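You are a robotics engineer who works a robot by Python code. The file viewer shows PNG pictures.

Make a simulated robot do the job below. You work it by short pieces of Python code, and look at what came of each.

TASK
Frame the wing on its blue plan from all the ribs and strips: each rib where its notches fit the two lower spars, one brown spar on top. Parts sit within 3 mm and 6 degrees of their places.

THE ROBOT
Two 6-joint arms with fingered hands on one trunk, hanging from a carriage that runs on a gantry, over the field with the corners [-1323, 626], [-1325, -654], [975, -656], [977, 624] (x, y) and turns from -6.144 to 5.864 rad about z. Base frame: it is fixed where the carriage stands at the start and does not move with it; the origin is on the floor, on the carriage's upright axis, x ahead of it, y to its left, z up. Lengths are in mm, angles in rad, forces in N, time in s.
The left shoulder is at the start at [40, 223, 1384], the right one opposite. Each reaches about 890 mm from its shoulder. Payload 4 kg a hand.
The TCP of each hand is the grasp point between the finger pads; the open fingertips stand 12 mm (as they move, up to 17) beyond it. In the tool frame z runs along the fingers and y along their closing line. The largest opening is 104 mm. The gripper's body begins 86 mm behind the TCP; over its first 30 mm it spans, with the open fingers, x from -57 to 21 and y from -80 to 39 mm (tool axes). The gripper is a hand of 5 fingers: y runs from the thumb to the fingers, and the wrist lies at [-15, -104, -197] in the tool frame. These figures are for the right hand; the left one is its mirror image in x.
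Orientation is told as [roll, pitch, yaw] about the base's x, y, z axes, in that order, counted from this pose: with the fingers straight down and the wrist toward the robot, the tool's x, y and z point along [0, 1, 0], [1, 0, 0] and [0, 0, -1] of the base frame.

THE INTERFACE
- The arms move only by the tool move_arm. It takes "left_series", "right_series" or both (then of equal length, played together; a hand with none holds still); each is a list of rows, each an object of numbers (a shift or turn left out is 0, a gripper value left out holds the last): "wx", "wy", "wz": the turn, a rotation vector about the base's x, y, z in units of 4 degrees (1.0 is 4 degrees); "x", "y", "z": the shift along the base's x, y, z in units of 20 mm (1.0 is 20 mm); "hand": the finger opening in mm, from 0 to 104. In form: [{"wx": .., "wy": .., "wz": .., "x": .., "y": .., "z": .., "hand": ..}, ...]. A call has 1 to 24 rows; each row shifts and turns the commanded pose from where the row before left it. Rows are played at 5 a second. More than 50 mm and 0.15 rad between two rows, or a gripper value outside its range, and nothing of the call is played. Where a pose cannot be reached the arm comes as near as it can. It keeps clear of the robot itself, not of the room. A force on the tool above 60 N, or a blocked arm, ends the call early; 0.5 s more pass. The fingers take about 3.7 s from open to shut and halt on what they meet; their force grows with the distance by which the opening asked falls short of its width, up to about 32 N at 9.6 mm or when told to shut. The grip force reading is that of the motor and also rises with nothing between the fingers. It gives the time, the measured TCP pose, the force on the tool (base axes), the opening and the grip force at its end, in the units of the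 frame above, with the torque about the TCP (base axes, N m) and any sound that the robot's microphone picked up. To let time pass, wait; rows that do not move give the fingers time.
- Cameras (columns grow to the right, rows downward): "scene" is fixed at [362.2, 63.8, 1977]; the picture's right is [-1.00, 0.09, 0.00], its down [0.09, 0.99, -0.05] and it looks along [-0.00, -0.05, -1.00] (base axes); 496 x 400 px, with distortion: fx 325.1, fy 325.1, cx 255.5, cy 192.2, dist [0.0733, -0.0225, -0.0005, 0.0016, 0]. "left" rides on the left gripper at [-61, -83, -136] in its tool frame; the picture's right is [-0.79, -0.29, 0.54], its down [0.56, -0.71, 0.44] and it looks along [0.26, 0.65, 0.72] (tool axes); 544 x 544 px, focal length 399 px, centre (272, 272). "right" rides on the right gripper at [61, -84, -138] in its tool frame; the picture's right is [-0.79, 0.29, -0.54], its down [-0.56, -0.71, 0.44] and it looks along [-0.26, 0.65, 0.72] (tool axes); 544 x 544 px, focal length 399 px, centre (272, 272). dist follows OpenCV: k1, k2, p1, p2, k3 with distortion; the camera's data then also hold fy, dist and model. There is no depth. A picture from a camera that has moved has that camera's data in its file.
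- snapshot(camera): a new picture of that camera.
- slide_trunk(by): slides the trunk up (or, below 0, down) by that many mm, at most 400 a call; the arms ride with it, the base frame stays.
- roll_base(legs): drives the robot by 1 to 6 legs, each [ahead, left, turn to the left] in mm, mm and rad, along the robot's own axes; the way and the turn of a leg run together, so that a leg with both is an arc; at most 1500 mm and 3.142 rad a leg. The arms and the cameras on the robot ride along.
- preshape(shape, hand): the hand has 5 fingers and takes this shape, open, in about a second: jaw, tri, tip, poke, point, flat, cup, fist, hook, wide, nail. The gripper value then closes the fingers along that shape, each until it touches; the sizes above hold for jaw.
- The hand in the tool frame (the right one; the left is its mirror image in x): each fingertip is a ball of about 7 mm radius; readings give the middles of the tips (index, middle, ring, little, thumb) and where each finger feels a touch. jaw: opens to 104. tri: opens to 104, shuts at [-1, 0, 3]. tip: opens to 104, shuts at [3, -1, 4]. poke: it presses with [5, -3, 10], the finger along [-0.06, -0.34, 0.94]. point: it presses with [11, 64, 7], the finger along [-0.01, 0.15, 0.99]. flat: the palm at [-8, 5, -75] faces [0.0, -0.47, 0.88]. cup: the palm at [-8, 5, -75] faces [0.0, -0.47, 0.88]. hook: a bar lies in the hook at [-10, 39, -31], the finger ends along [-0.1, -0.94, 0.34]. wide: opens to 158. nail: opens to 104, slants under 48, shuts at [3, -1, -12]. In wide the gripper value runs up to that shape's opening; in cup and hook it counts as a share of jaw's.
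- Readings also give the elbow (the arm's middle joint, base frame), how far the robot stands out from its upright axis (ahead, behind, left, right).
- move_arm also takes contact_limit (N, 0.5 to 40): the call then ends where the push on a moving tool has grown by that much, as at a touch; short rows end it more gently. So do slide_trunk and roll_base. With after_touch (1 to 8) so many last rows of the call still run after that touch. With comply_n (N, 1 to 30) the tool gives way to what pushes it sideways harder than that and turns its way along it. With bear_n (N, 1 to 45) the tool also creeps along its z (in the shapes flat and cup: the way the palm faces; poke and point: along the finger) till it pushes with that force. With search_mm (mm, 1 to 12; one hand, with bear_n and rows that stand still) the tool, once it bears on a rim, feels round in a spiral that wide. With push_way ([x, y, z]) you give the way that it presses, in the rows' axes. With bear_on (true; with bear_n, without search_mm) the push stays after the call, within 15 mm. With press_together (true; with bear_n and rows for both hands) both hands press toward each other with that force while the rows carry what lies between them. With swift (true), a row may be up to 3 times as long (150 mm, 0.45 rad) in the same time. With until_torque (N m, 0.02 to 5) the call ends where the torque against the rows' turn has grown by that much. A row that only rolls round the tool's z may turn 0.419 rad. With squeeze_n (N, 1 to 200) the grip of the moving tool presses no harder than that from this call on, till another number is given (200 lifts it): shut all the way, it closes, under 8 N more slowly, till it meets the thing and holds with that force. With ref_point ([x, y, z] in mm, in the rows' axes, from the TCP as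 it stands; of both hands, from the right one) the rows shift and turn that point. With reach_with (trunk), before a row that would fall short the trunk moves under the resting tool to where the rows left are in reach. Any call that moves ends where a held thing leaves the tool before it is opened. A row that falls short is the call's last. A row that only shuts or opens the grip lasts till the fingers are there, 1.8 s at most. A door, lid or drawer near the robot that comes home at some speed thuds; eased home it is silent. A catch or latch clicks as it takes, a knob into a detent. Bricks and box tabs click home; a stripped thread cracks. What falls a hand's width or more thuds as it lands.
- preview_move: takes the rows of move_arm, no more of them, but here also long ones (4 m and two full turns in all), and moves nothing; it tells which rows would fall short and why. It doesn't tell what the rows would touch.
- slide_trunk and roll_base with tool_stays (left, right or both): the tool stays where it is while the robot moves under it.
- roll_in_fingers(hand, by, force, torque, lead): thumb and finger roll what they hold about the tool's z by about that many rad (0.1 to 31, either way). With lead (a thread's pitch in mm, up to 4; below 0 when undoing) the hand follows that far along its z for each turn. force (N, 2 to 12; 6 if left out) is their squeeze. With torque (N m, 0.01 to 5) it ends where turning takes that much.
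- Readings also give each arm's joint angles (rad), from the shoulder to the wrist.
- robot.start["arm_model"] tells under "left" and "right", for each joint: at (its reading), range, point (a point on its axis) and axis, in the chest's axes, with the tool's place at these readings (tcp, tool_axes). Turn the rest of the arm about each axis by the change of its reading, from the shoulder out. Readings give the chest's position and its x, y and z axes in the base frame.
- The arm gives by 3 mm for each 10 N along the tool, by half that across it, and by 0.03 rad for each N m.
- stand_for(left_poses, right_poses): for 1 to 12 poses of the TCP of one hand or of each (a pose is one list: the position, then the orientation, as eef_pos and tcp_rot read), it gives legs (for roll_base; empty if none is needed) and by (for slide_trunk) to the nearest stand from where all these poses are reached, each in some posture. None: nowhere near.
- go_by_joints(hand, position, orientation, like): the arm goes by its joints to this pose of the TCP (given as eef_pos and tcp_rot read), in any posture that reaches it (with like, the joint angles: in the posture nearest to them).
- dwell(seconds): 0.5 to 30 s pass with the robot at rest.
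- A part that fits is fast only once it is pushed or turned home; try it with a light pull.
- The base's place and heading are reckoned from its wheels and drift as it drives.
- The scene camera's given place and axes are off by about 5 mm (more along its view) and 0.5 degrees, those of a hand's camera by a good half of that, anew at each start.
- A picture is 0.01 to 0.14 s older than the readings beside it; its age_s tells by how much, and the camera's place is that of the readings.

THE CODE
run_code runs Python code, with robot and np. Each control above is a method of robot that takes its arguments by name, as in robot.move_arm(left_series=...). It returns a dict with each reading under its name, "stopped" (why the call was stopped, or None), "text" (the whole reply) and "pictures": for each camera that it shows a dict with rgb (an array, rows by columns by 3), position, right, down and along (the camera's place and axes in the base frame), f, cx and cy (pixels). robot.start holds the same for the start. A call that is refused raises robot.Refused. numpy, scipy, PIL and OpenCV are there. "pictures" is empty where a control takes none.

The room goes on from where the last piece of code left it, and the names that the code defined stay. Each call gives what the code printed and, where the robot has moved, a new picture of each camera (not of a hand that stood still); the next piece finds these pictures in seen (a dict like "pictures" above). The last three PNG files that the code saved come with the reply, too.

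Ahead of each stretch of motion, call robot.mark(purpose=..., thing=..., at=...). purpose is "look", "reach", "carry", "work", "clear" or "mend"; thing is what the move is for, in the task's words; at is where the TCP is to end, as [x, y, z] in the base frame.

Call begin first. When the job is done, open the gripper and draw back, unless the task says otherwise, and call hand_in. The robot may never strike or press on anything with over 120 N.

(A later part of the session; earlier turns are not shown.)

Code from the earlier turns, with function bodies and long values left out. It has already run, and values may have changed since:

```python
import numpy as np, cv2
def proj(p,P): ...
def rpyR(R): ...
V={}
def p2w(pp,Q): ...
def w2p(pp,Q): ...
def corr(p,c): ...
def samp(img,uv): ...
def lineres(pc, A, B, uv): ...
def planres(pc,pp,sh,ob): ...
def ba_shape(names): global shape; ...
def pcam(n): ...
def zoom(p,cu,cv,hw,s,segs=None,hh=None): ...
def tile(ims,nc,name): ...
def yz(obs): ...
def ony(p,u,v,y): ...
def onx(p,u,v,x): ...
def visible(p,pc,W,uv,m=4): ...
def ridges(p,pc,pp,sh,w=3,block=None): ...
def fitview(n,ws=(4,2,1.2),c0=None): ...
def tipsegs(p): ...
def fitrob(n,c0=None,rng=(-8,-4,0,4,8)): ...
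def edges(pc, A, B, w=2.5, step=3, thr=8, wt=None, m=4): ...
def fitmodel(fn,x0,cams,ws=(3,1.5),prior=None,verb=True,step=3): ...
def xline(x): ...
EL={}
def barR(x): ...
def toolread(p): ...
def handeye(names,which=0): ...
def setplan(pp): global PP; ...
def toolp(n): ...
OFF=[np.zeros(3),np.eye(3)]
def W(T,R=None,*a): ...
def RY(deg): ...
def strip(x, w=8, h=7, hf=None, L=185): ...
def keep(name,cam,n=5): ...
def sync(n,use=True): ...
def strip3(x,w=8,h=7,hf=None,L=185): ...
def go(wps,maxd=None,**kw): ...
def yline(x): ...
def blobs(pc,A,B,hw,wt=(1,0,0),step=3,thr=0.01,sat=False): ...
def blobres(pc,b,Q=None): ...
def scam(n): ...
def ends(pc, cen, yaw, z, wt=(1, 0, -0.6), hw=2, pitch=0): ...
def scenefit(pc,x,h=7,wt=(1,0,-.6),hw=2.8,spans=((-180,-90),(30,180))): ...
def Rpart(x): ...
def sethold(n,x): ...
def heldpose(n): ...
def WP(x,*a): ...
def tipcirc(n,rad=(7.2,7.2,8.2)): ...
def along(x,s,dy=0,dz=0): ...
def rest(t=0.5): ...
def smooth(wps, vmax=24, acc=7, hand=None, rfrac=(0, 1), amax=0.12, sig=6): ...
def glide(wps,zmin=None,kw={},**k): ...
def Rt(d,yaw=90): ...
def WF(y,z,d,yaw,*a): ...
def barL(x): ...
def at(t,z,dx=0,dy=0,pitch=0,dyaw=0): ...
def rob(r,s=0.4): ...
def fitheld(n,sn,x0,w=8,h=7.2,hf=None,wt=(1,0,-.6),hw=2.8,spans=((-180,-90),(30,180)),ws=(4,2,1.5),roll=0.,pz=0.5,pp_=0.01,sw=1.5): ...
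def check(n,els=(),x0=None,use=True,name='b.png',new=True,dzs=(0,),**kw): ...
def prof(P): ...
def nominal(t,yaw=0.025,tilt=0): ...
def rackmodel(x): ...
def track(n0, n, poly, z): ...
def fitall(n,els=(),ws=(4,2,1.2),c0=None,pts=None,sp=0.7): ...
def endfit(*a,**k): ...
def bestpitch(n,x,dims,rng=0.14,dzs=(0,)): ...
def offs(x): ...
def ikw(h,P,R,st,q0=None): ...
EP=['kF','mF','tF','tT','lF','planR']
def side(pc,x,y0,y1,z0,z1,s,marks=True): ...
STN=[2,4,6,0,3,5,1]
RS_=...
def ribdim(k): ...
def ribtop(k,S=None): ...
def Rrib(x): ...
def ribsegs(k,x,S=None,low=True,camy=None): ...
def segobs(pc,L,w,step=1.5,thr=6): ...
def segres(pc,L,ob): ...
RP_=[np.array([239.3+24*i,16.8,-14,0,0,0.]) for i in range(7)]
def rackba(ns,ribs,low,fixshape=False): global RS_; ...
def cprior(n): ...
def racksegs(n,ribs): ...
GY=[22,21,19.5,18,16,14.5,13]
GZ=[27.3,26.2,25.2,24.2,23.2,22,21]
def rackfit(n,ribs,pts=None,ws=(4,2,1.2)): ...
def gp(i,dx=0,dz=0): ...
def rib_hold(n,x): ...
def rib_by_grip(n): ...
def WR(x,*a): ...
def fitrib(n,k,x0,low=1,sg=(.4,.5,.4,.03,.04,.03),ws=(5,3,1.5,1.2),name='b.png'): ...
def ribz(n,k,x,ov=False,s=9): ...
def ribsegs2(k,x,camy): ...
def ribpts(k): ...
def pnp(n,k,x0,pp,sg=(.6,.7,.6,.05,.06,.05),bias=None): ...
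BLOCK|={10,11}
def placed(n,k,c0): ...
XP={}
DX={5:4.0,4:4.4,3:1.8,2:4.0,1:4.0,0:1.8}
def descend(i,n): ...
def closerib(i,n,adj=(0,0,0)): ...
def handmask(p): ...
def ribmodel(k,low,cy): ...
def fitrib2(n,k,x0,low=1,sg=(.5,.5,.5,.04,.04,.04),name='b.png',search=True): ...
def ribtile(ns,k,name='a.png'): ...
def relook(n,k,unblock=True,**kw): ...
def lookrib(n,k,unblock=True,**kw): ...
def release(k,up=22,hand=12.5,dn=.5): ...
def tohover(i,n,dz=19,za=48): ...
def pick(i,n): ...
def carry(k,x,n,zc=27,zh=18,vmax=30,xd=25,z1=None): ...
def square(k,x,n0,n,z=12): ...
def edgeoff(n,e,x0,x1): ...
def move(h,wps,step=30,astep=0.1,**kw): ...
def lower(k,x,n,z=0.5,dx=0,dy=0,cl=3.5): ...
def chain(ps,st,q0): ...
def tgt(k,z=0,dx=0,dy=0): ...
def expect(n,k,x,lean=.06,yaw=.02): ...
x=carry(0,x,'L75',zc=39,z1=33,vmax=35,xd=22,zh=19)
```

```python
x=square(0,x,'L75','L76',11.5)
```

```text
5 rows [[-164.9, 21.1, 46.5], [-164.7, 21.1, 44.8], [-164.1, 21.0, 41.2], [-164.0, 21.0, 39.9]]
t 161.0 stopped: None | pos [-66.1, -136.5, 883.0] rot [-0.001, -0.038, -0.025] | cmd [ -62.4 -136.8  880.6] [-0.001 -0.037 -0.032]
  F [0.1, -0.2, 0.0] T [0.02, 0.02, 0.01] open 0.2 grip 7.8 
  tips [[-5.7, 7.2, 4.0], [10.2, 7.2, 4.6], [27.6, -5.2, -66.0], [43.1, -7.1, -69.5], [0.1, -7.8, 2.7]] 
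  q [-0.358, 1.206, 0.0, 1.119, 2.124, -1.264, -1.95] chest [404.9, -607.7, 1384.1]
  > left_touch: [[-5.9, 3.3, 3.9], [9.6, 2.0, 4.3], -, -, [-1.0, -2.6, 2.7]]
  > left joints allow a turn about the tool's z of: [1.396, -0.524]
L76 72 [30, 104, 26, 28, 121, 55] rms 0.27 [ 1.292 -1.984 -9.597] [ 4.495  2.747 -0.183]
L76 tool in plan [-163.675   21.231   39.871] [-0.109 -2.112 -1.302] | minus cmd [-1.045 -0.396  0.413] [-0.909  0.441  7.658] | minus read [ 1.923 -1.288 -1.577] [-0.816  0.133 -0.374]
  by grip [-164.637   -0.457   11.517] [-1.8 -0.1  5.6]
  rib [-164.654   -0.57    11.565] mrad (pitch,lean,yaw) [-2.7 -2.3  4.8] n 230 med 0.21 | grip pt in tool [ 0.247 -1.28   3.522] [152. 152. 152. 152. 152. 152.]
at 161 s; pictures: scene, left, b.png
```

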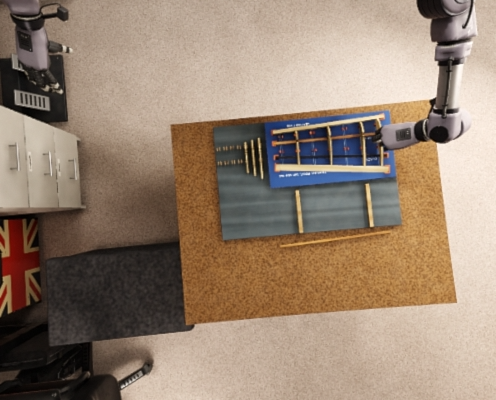

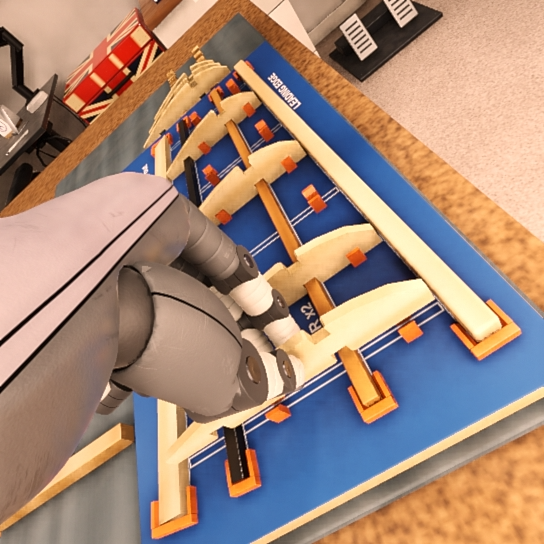

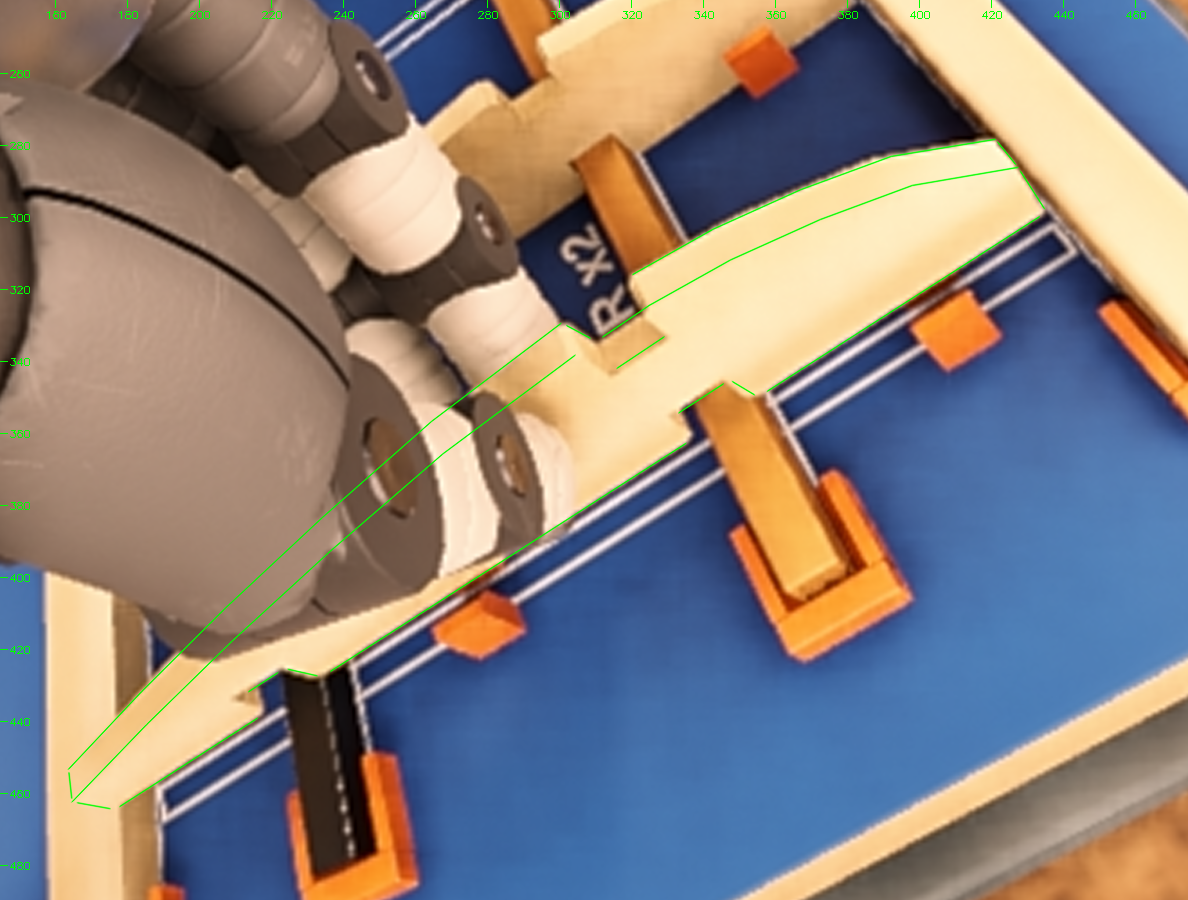

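```python
rib_hold('L76',x);x=lower(0,x,'L77',dy=-0.1)
```

```text
to plan [-162.6   21.5   37.4] delta [ 0.  -0.1 -2.1]
  to plan [-162.6   21.5   28.4] delta [ 0.  0. -9.]
t 162.4 stopped: None | pos [-66.7, -137.9, 872.7] rot [-0.001, -0.04, -0.034] | cmd [ -62.4 -136.9  869.5] [-0.001 -0.037 -0.032]
  F [-1.2, 0.9, 0.6] T [0.0, 0.03, 0.0] open 0.2 grip 7.9 
  tips [[-5.7, 7.2, 4.0], [10.2, 7.2, 4.6], [27.6, -5.2, -66.0], [43.1, -7.1, -69.5], [0.1, -7.8, 2.7]] 
  q [-0.307, 1.162, 0.0, 1.086, 2.063, -1.293, -1.958] chest [404.8, -607.7, 1384.1]
  > left_touch: [[-6.3, 2.0, 3.8], [10.5, 1.8, 3.3], -, -, [0.5, -3.7, 4.5]]
  > left joints allow a turn about the tool's z of: [1.396, -0.698]
L77 29 [33, 103, 27, 34, 122, 63] rms 0.27 [  0.09   -0.126 -12.082] [ 5.059  2.804 -1.045]
L77 tool in plan [-164.604   20.955   30.278] [-0.199 -2.096 -1.802] | minus cmd [-1.974 -0.571  1.885] [-2.48   0.77  -1.132] | minus read [ 0.49  -0.057 -0.456] [-1.965  0.999 -0.139]
  by grip [-165.784   -0.88     2.006] [-4.3 -2.  -4. ]
  rib [-166.296   -0.715    1.921] mrad (pitch,lean,yaw) [ 0.6 19.7  5.4] n 161 med 0.27 | grip pt in tool [ 0.286 -1.462  3.496] [103.]
at 162 s; pictures: scene, left, b.png
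```

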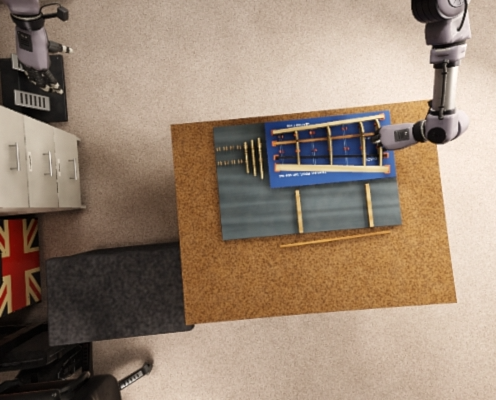

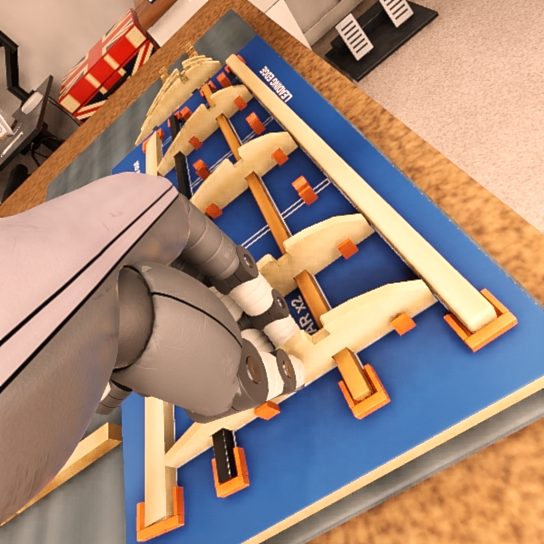

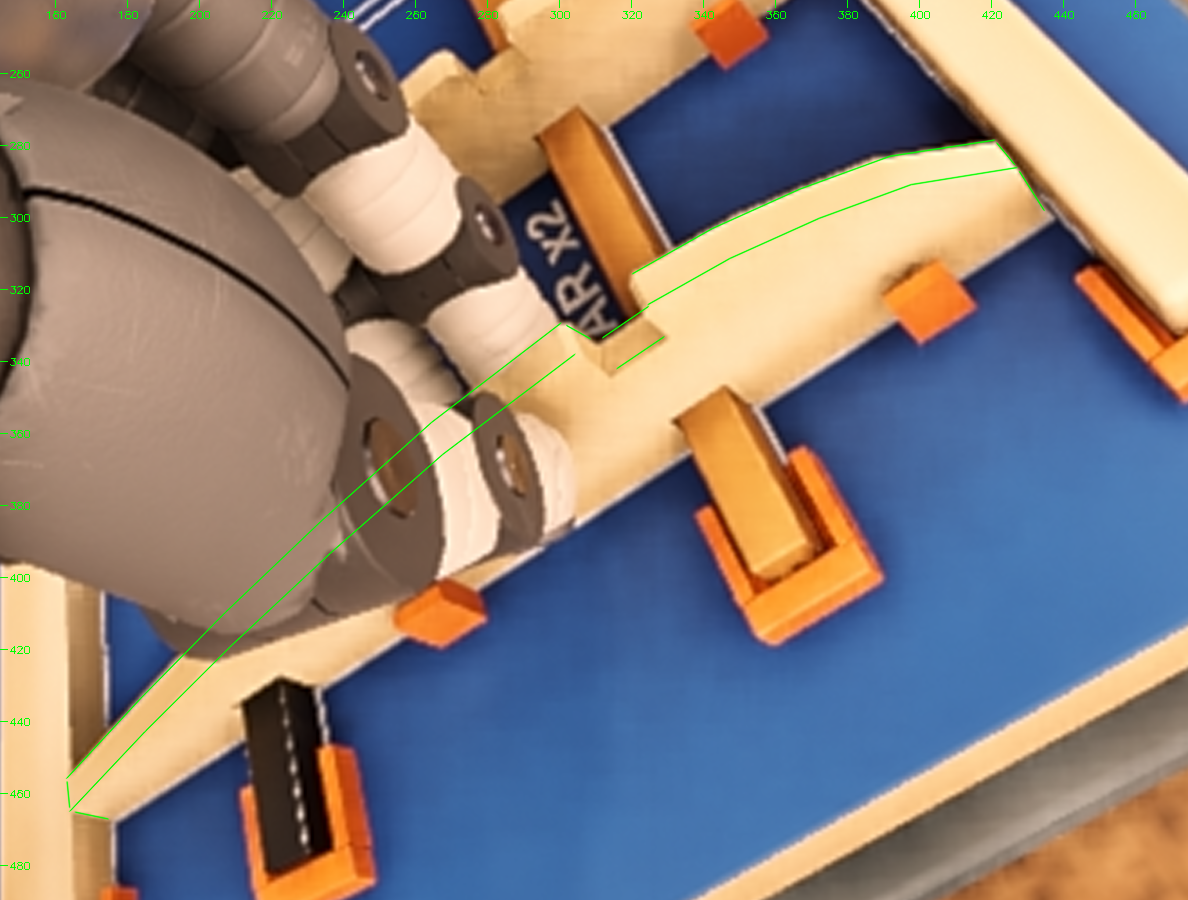

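```python
release(0,up=22,dn=.9);XP[0]=placed('L78',0,cprior('L77'))
```

```text
t 164.9 stopped: None | pos [-65.6, -138.2, 894.4] rot [-0.001, -0.037, -0.033] | cmd [ -62.4 -136.9  891.5] [-0.001 -0.037 -0.032]
  F [-0.5, -1.0, 0.8] T [-0.03, 0.02, -0.01] open 10.9 grip 0.0 
  tips [[-7.1, 14.0, 4.4], [10.0, 12.8, 3.7], [26.2, -6.9, -56.2], [42.1, -8.9, -62.6], [0.0, -15.4, 3.6]] 
  q [-0.414, 1.258, 0.0, 1.154, 2.19, -1.236, -1.957] chest [404.9, -607.7, 1384.1]
  > left joints allow a turn about the tool's z of: [1.396, -0.524]
L78 32 [31, 104, 21, 26, 121, 53] rms 0.23 [  0.34   -1.695 -10.791] [ 4.569  3.193 -0.985]
L78 tool in plan [-164.989   20.467   51.481] [-0.185 -2.03  -1.815] | minus cmd [-2.36  -1.059  1.087] [-2.198  1.913 -1.359] | minus read [ 0.631 -0.556 -0.89 ] [-1.91   0.382 -0.727]
  rib [-166.122   -0.66     0.411] turn mrad (pitch,lean,yaw) [12.2  3.6  9.1] n 81 med 0.19 | grip pt in tool [ 0.614 -2.181 25.942]
at 165 s; pictures: scene, left, b.png
```

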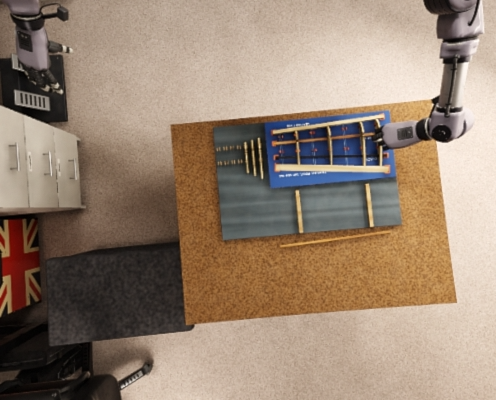

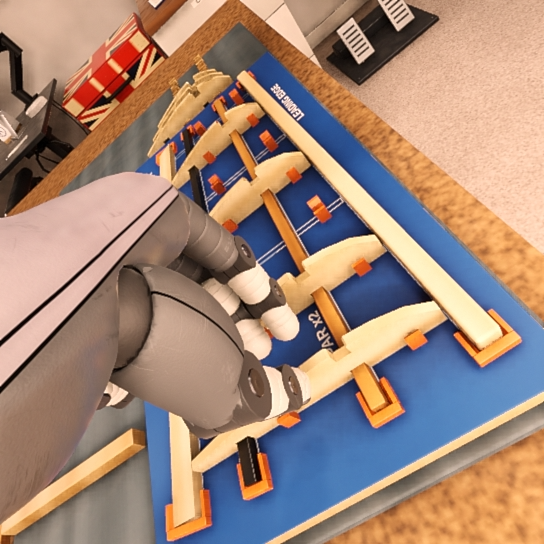

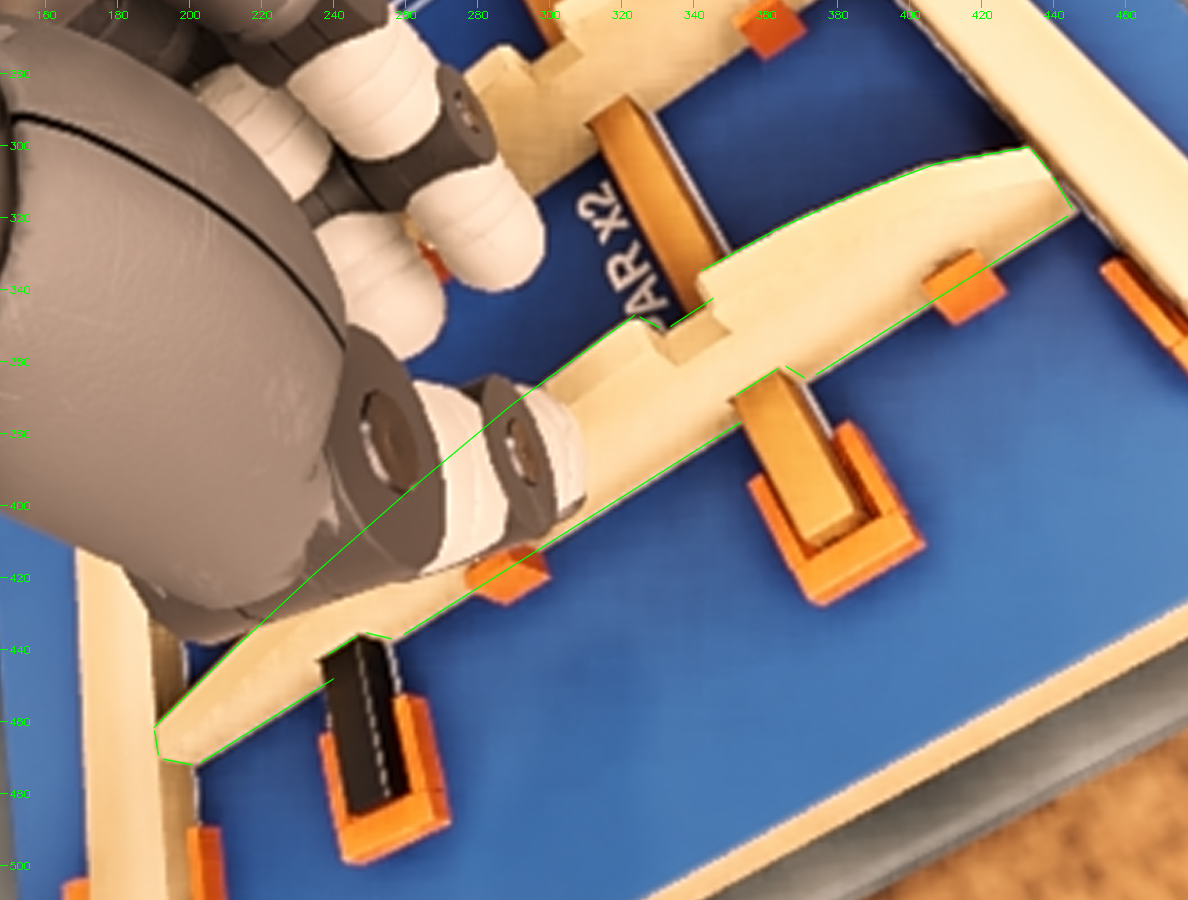

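```python
GY[6]=13.4;GZ[6]=22.4
tohover(2,'L79',21,49)
```

```text
16 rows [[-159.0, 21.2, 50.9], [-19.3, 24.0, 50.3], [193.9, 28.3, 49.3], [289.2, 29.8, 29.4]]
t 168.5 stopped: None | pos [387.3, -129.2, 871.7] rot [-0.004, -0.004, -0.007] | cmd [ 391.1 -129.   870. ] [ 0.001  0.002 -0.007]
  F [0.2, 0.3, 0.5] T [0.0, 0.01, 0.02] open 10.4 grip 0.0 
  tips [[-6.8, 11.9, 4.4], [10.0, 11.7, 3.7], [26.2, -6.9, -56.2], [42.1, -8.9, -62.6], [-0.2, -13.4, 2.7]] 
  q [0.051, 0.115, 0.0, 1.808, 0.702, -1.553, -1.058] chest [404.9, -607.7, 1384.1]
  > left joints allow a turn about the tool's z of: [0.698, -1.047]
L79 185 med 0.18 [ 1.111  0.737 -0.506  0.613 -1.004 -0.413]
L79 tool in plan [290.411  29.805  28.331] [-0.256 -0.14  -0.233] | minus cmd [-0.453 -0.357 -0.542] [-5.474 -4.426  1.168] | minus read [ 2.227 -0.641 -2.211] [-1.205  0.401  0.05 ]
want [289.165  29.762  29.373]
  rib [287.529  16.4   -14.051] turn mrad (pitch,lean,yaw) [ 1.1 -1.4 -5.5] n 48 med 0.15 | grip pt in tool [ 0.067 -2.894 23.46 ]
at 169 s; pictures: scene, left, b.png
```

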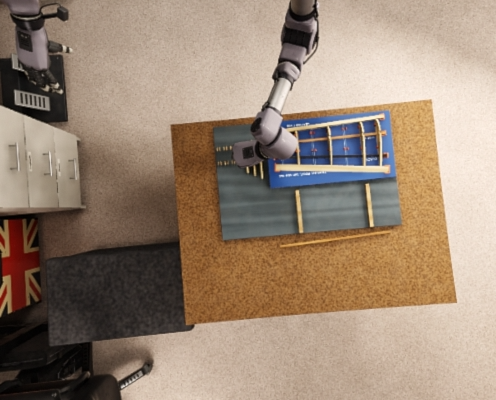

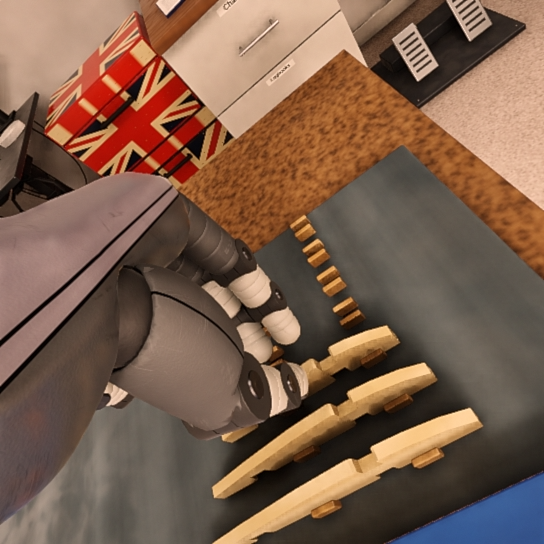

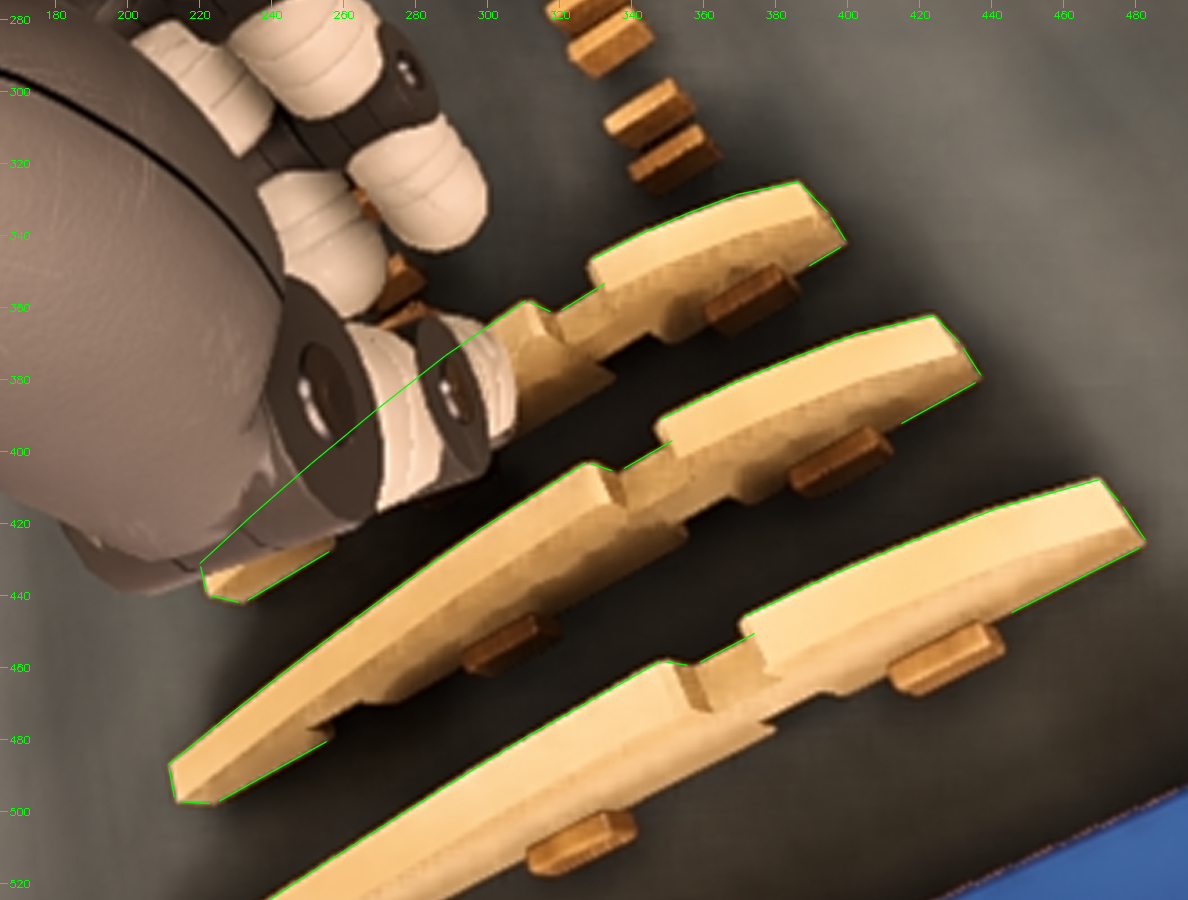

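```python
OFF[0]=OFF[0]+[-.2,-.4,.3];DX[2]=3.8
x=pick(2,'L80')
```

```text
to plan [289.9  30.5  22.6] delta [-0.9  0.4 -6.3]
  to plan [290.2  30.5  13.6] delta [ 0.3 -0.  -9. ]
  to plan [291.8  30.5   8.6] delta [ 1.6 -0.  -5. ]
  to plan [291.6  30.5   8.6] delta [-0.2  0.   0. ]
  to plan [291.6  30.5   8.6] delta [0. 0. 0.]
  to plan [291.6  30.5   8.6] delta [0. 0. 0.]
t 171.5 stopped: None | pos [387.2, -128.4, 851.4] rot [0.007, 0.004, -0.007] | cmd [ 391.8 -128.6  849.8] [ 0.005  0.004 -0.008]
  F [-0.5, -0.4, 0.1] T [0.03, -0.02, -0.02] open 2.0 grip 7.9 
  tips [[-6.2, 5.9, 4.0], [9.6, 5.6, 4.2], [27.3, -5.5, -64.1], [42.4, -8.4, -68.7], [0.4, -9.8, 2.7]] 
  q [0.049, 0.101, 0.0, 1.745, 0.681, -1.503, -1.107] chest [404.9, -607.7, 1384.1]
  > left_mean force: [-0.04, -0.51, 0.31]
  > left_touch: [[-6.6, 0.8, 3.4], [10.4, 1.2, 4.2], -, -, [0.0, -3.8, 2.6]]
  > right_mean force: [-0.26, -0.02, 0.18]
  > left joints allow a turn about the tool's z of: [0.873, -1.047]
L80 145 med 0.23 [-0.149  0.071 -1.321 -0.14   1.222 -0.501]
L80 tool in plan [289.876  30.405   8.948] [ 0.217  0.365 -0.397] | minus cmd [-1.742 -0.114  0.334] [-1.65   1.915 -0.527] | minus read [ 2.041 -0.651 -1.101] [-3.282  1.736 -1.613]
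  rib [287.689  16.045 -13.927] mrad (pitch,lean,yaw) [ 1.  25.3 16.6] n 89 med 0.38 | grip pt in tool [-1.005 -1.899  3.973] [64.]
at 171 s; pictures: scene, left, b.png
```

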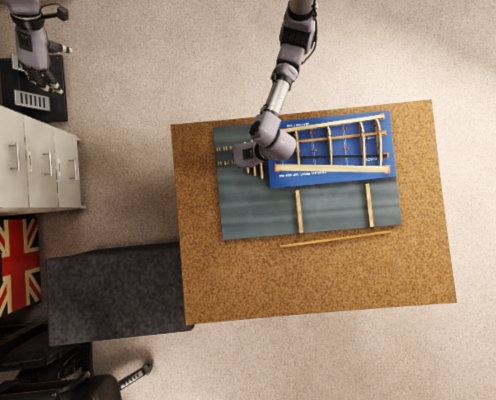

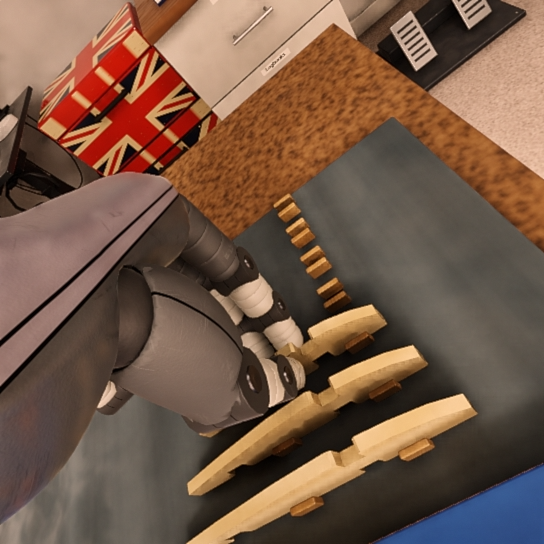

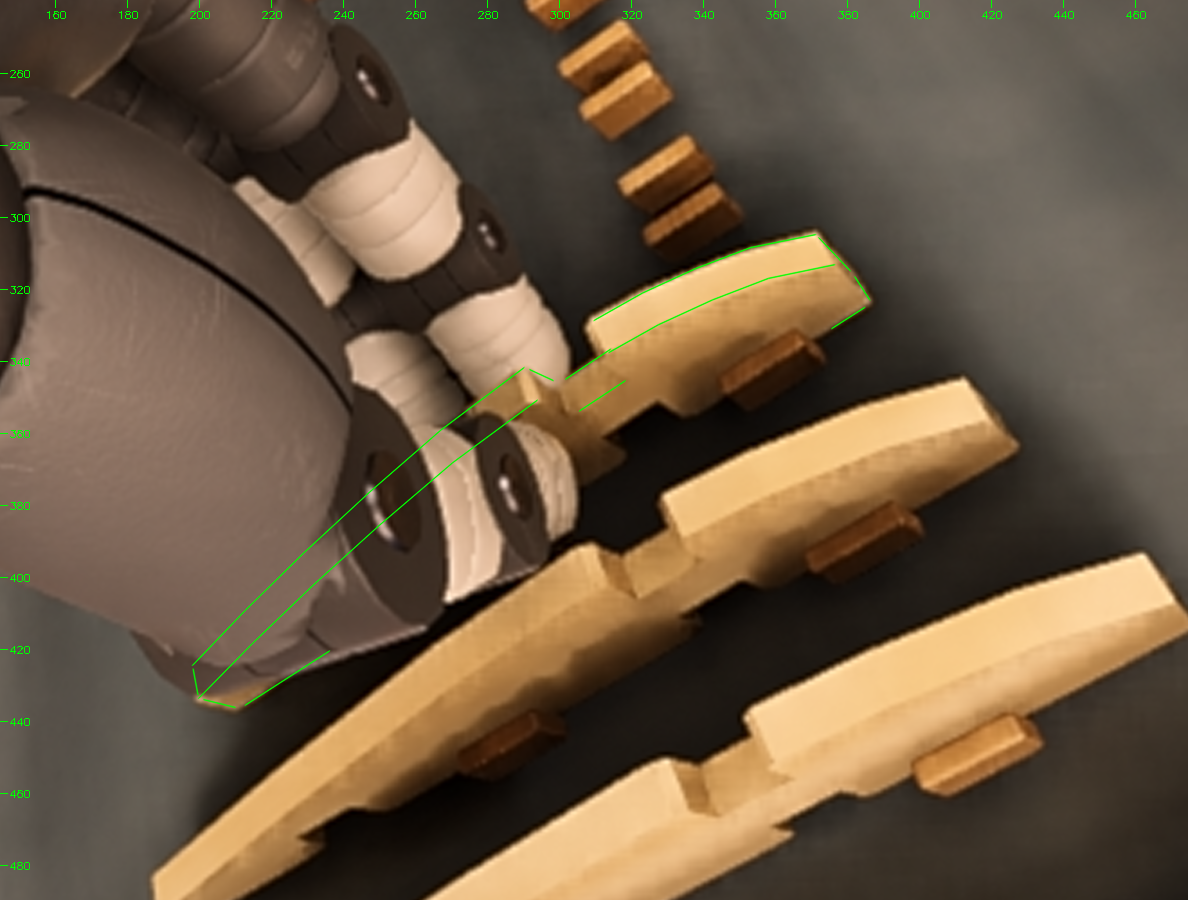

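```python
x=expect('L80',6,x,lean=.05,yaw=.03)
x=carry(6,x,'L81',zc=25,vmax=22,xd=20,zh=18)
```

```text
13 rows [[289.9, 30.4, 11.6], [277.7, 28.4, 47.8], [198.3, 15.6, 47.9], [166.2, 13.7, 40.9]]
t 174.6 stopped: None | pos [264.8, -145.1, 881.9] rot [0.004, -0.032, -0.026] | cmd [ 268.1 -145.2  881.7] [ 0.005 -0.032 -0.031]
  F [0.0, -0.1, -0.5] T [0.0, -0.02, -0.01] open 1.8 grip 7.7 
  tips [[-6.2, 5.9, 4.0], [10.4, 5.0, 4.5], [27.2, -4.6, -66.0], [43.1, -6.6, -71.0], [0.4, -9.8, 2.7]] 
  q [-0.183, 0.595, 0.0, 1.936, 1.157, -1.314, -1.025] chest [405.0, -607.7, 1384.1]
  > left_touch: [[-6.1, 1.1, 2.7], [9.5, -0.5, 3.7], -, -, [0.0, -4.1, 3.1]]
  > left joints allow a turn about the tool's z of: [0.873, -3.316]
L81 19 [13, 27, 13, 13, 35, 25] rms 0.35 [  0.626  -3.384 -10.46 ] [ 3.044  4.653 -0.224]
L81 tool in plan [166.668  13.321  41.32 ] [ 0.149 -1.521 -1.467] | minus cmd [-1.259 -0.482  0.726] [-2.181  5.4    3.831] | minus read [ 1.755 -1.506  0.359] [-1.465  3.414 -1.344]
  by grip [164.466  -1.039  18.407] [-0.6 23.5  4.4]
  rib [164.671  -1.267  19.178] mrad (pitch,lean,yaw) [-40.7  26.9  34.6] n 126 med 0.25 | grip pt in tool [-0.49  -2.062  3.748] [80. 89. 89. 89. 82. 89.]
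at 175 s; pictures: scene, left, b.png
```

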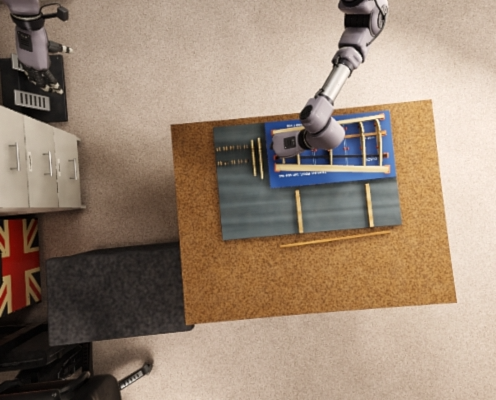

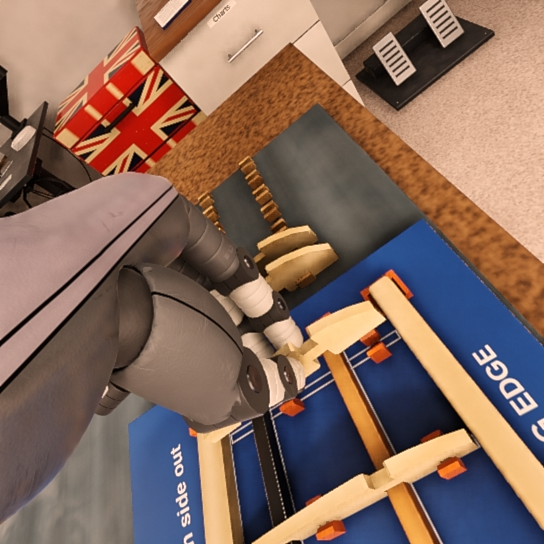

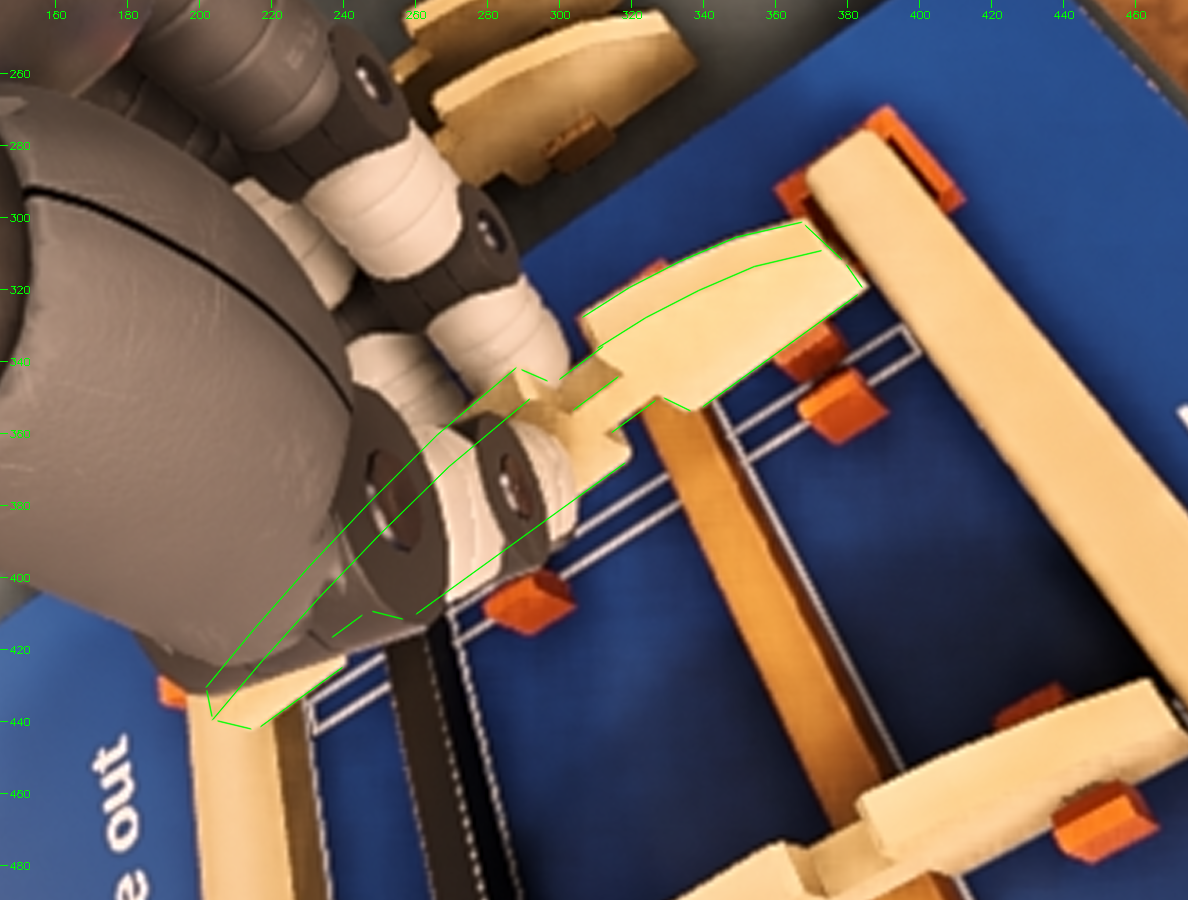

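```python
def ribels(k,x,tag,ymax=200):
    out=[]
    N,T=ribtop(k,RS_);t=RS_['t'];H=RS_['H'][k]
    L=[([t,*Pn[i]],[t,*Pn[i+1]]) for Pn in(N,T) for i in range(len(Pn)-1) if Pn[i+1][0]<ymax]+[([t,-3,H-7.3],[t,3,H-7.3])]
    for i,s in enumerate(np.array(L,float)@Rrib(x).T+x[:3]):
        EL['%s_%d'%(tag,i)]=(s[0]+(s[1]-s[0])*.1,s[1]-(s[1]-s[0])*.1);out.append('%s_%d'%(tag,i))
    return out
def xplaced(k): x=XP[k];return np.array([x[0]+x[4]*18+x[2]*.5,-.3,0,0,0,x[5]])
def lands(k,rack=()):
    return EP+sum([ribels(j,xplaced(j),'p%d'%j,200 if j<k else 8) for j in XP if j!=k and -1<=j-k<=2],[])+sum([ribels(STN[i],RP_[i],'r%d'%i,0) for i in rack],[])
RACK=[0,1]
def relook(n,k,unblock=True,x0=None,**kw):
    V[n]['block']=set(BLOCK)-({8+2*k,9+2*k} if unblock else set())
    fitall(n,lands(k,RACK if k>=5 else ()),c0=cprior(n),sp=1.5,ws=(5,3,2,1.2));sync(n);x0=rib_by_grip(n) if x0 is None else x0;print('  by grip',x0[:3],(x0[3:]*1e3).round(1))
    return fitrib2(n,k,x0,**kw)
x=relook('L81',6,name=None)
def enh(im):
    g=im.astype(float);m=np.median(g.reshape(-1,3),0);return np.clip((g-np.array([255,220,160]))*4+170,0,255).astype(np.uint8)
def closeups(n,k,x):
    pc=pcam(n);yn,yt,yb=ribdim(k);o=[];o2=[];L=ribmodel(k,1,pc['position'][1])@Rrib(x).T+x[:3]
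    for P in([0,yt-10,4],[0,0,12],[0,yn+6,6]):
        u,v=proj(pc,[x[:3]+Rrib(x)@P])[0];o.append(enh(zoom(pc,u,v,30,8)));o2.append(zoom(pc,u,v,30,8,L))
    tile(o+o2,3,'a.png')
closeups('L81',6,x)
```

```text
L81 19 [13, 26, 13, 13, 35, 25, 3, 3, 3, 3, 4, 4, 4, 3, 3, 3, 3, 3, 1, 3, 3, 3] rms 0.33 [ 0.695 -3.639 -9.977] [ 1.379  4.369 -0.122]
L81 tool in plan [166.922  13.435  40.998] [ 0.191 -1.453 -1.412] | minus cmd [-1.005 -0.368  0.404] [-1.431  6.557  4.811] | minus read [ 2.009 -1.392  0.037] [-0.717  4.573 -0.365]
  by grip [164.707  -0.91   18.077] [ 0.2 24.6  5.3]
  rib [164.913  -1.138  18.848] mrad (pitch,lean,yaw) [-39.9  28.   35.6] n 126 med 0.25 | grip pt in tool [-0.49  -2.062  3.748] [80. 89. 89. 89. 82. 89.]
at 175 s; pictures: a.png
```

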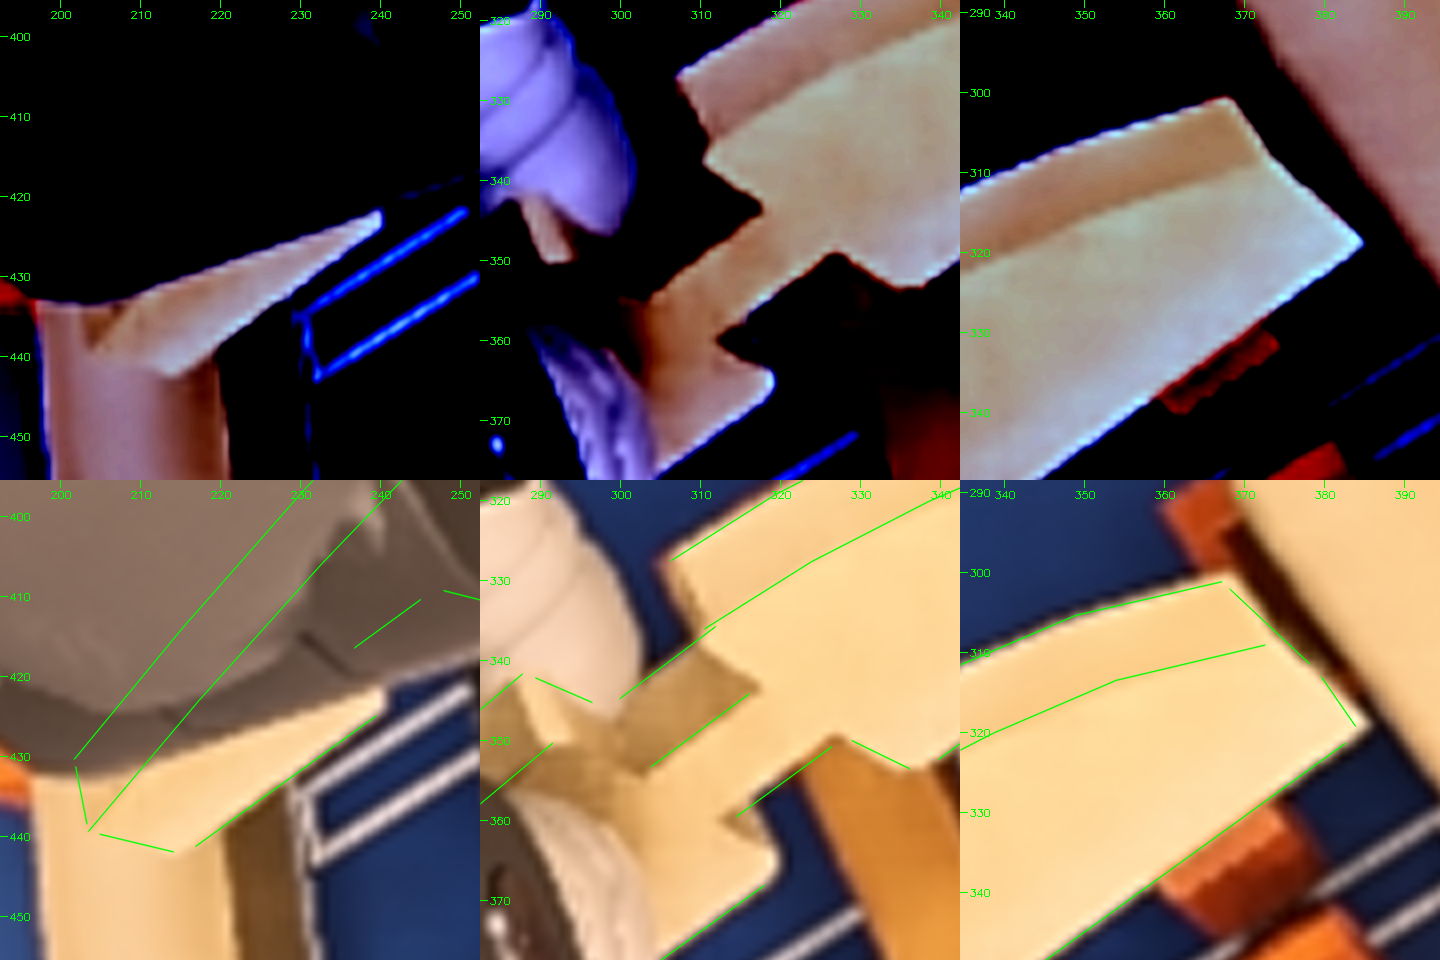

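```python
x=square(6,x,'L81','L82',12.3);closeups('L82',6,x)
```

```text
4 rows [[167.0, 13.3, 39.6], [167.1, 13.2, 38.0], [167.2, 13.1, 36.5], [167.2, 13.0, 35.0]]
t 175.7 stopped: None | pos [264.5, -145.2, 877.5] rot [0.044, -0.041, -0.068] | cmd [ 268.4 -145.6  875.8] [ 0.045 -0.043 -0.068]
  F [-0.3, -0.3, 0.0] T [-0.05, 0.0, 0.0] open 0.0 grip 7.3 
  tips [[-5.6, 7.7, 5.0], [10.4, 5.0, 4.5], [27.2, -4.6, -66.0], [43.1, -6.6, -71.0], [-1.4, -9.2, 2.8]] 
  q [-0.195, 0.588, 0.0, 1.93, 1.157, -1.293, -1.098] chest [404.9, -607.7, 1384.1]
  > left_touch: [[-6.8, 2.6, 3.6], [9.5, 0.0, 2.9], -, -, [0.2, -4.3, 2.8]]
  > left joints allow a turn about the tool's z of: [0.873, -3.491]
L82 18 [13, 27, 13, 13, 34, 25, 3, 3, 3, 3, 4, 4, 4, 2, 3, 2, 3, 3, 2, 3, 3] rms 0.32 [ 0.1   -2.5   -9.504] [1.655 4.381 0.169]
L82 tool in plan [167.348  13.002  35.237] [ 2.537 -1.948 -3.815] | minus cmd [-0.879 -0.324  0.605] [-0.49   9.177  0.02 ] | minus read [ 2.234 -0.966 -0.909] [ 0.018  4.699 -0.455]
  by grip [165.001  -0.574  12.494] [ 1.  17.6 -4.8]
  rib [165.524  -1.085  12.698] mrad (pitch,lean,yaw) [13.5 18.9 45.3] n 132 med 0.25 | grip pt in tool [-1.233 -2.116  3.336] [79. 78. 78. 80. 78. 79.]
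at 176 s; pictures: scene, left, b.png, a.png
```

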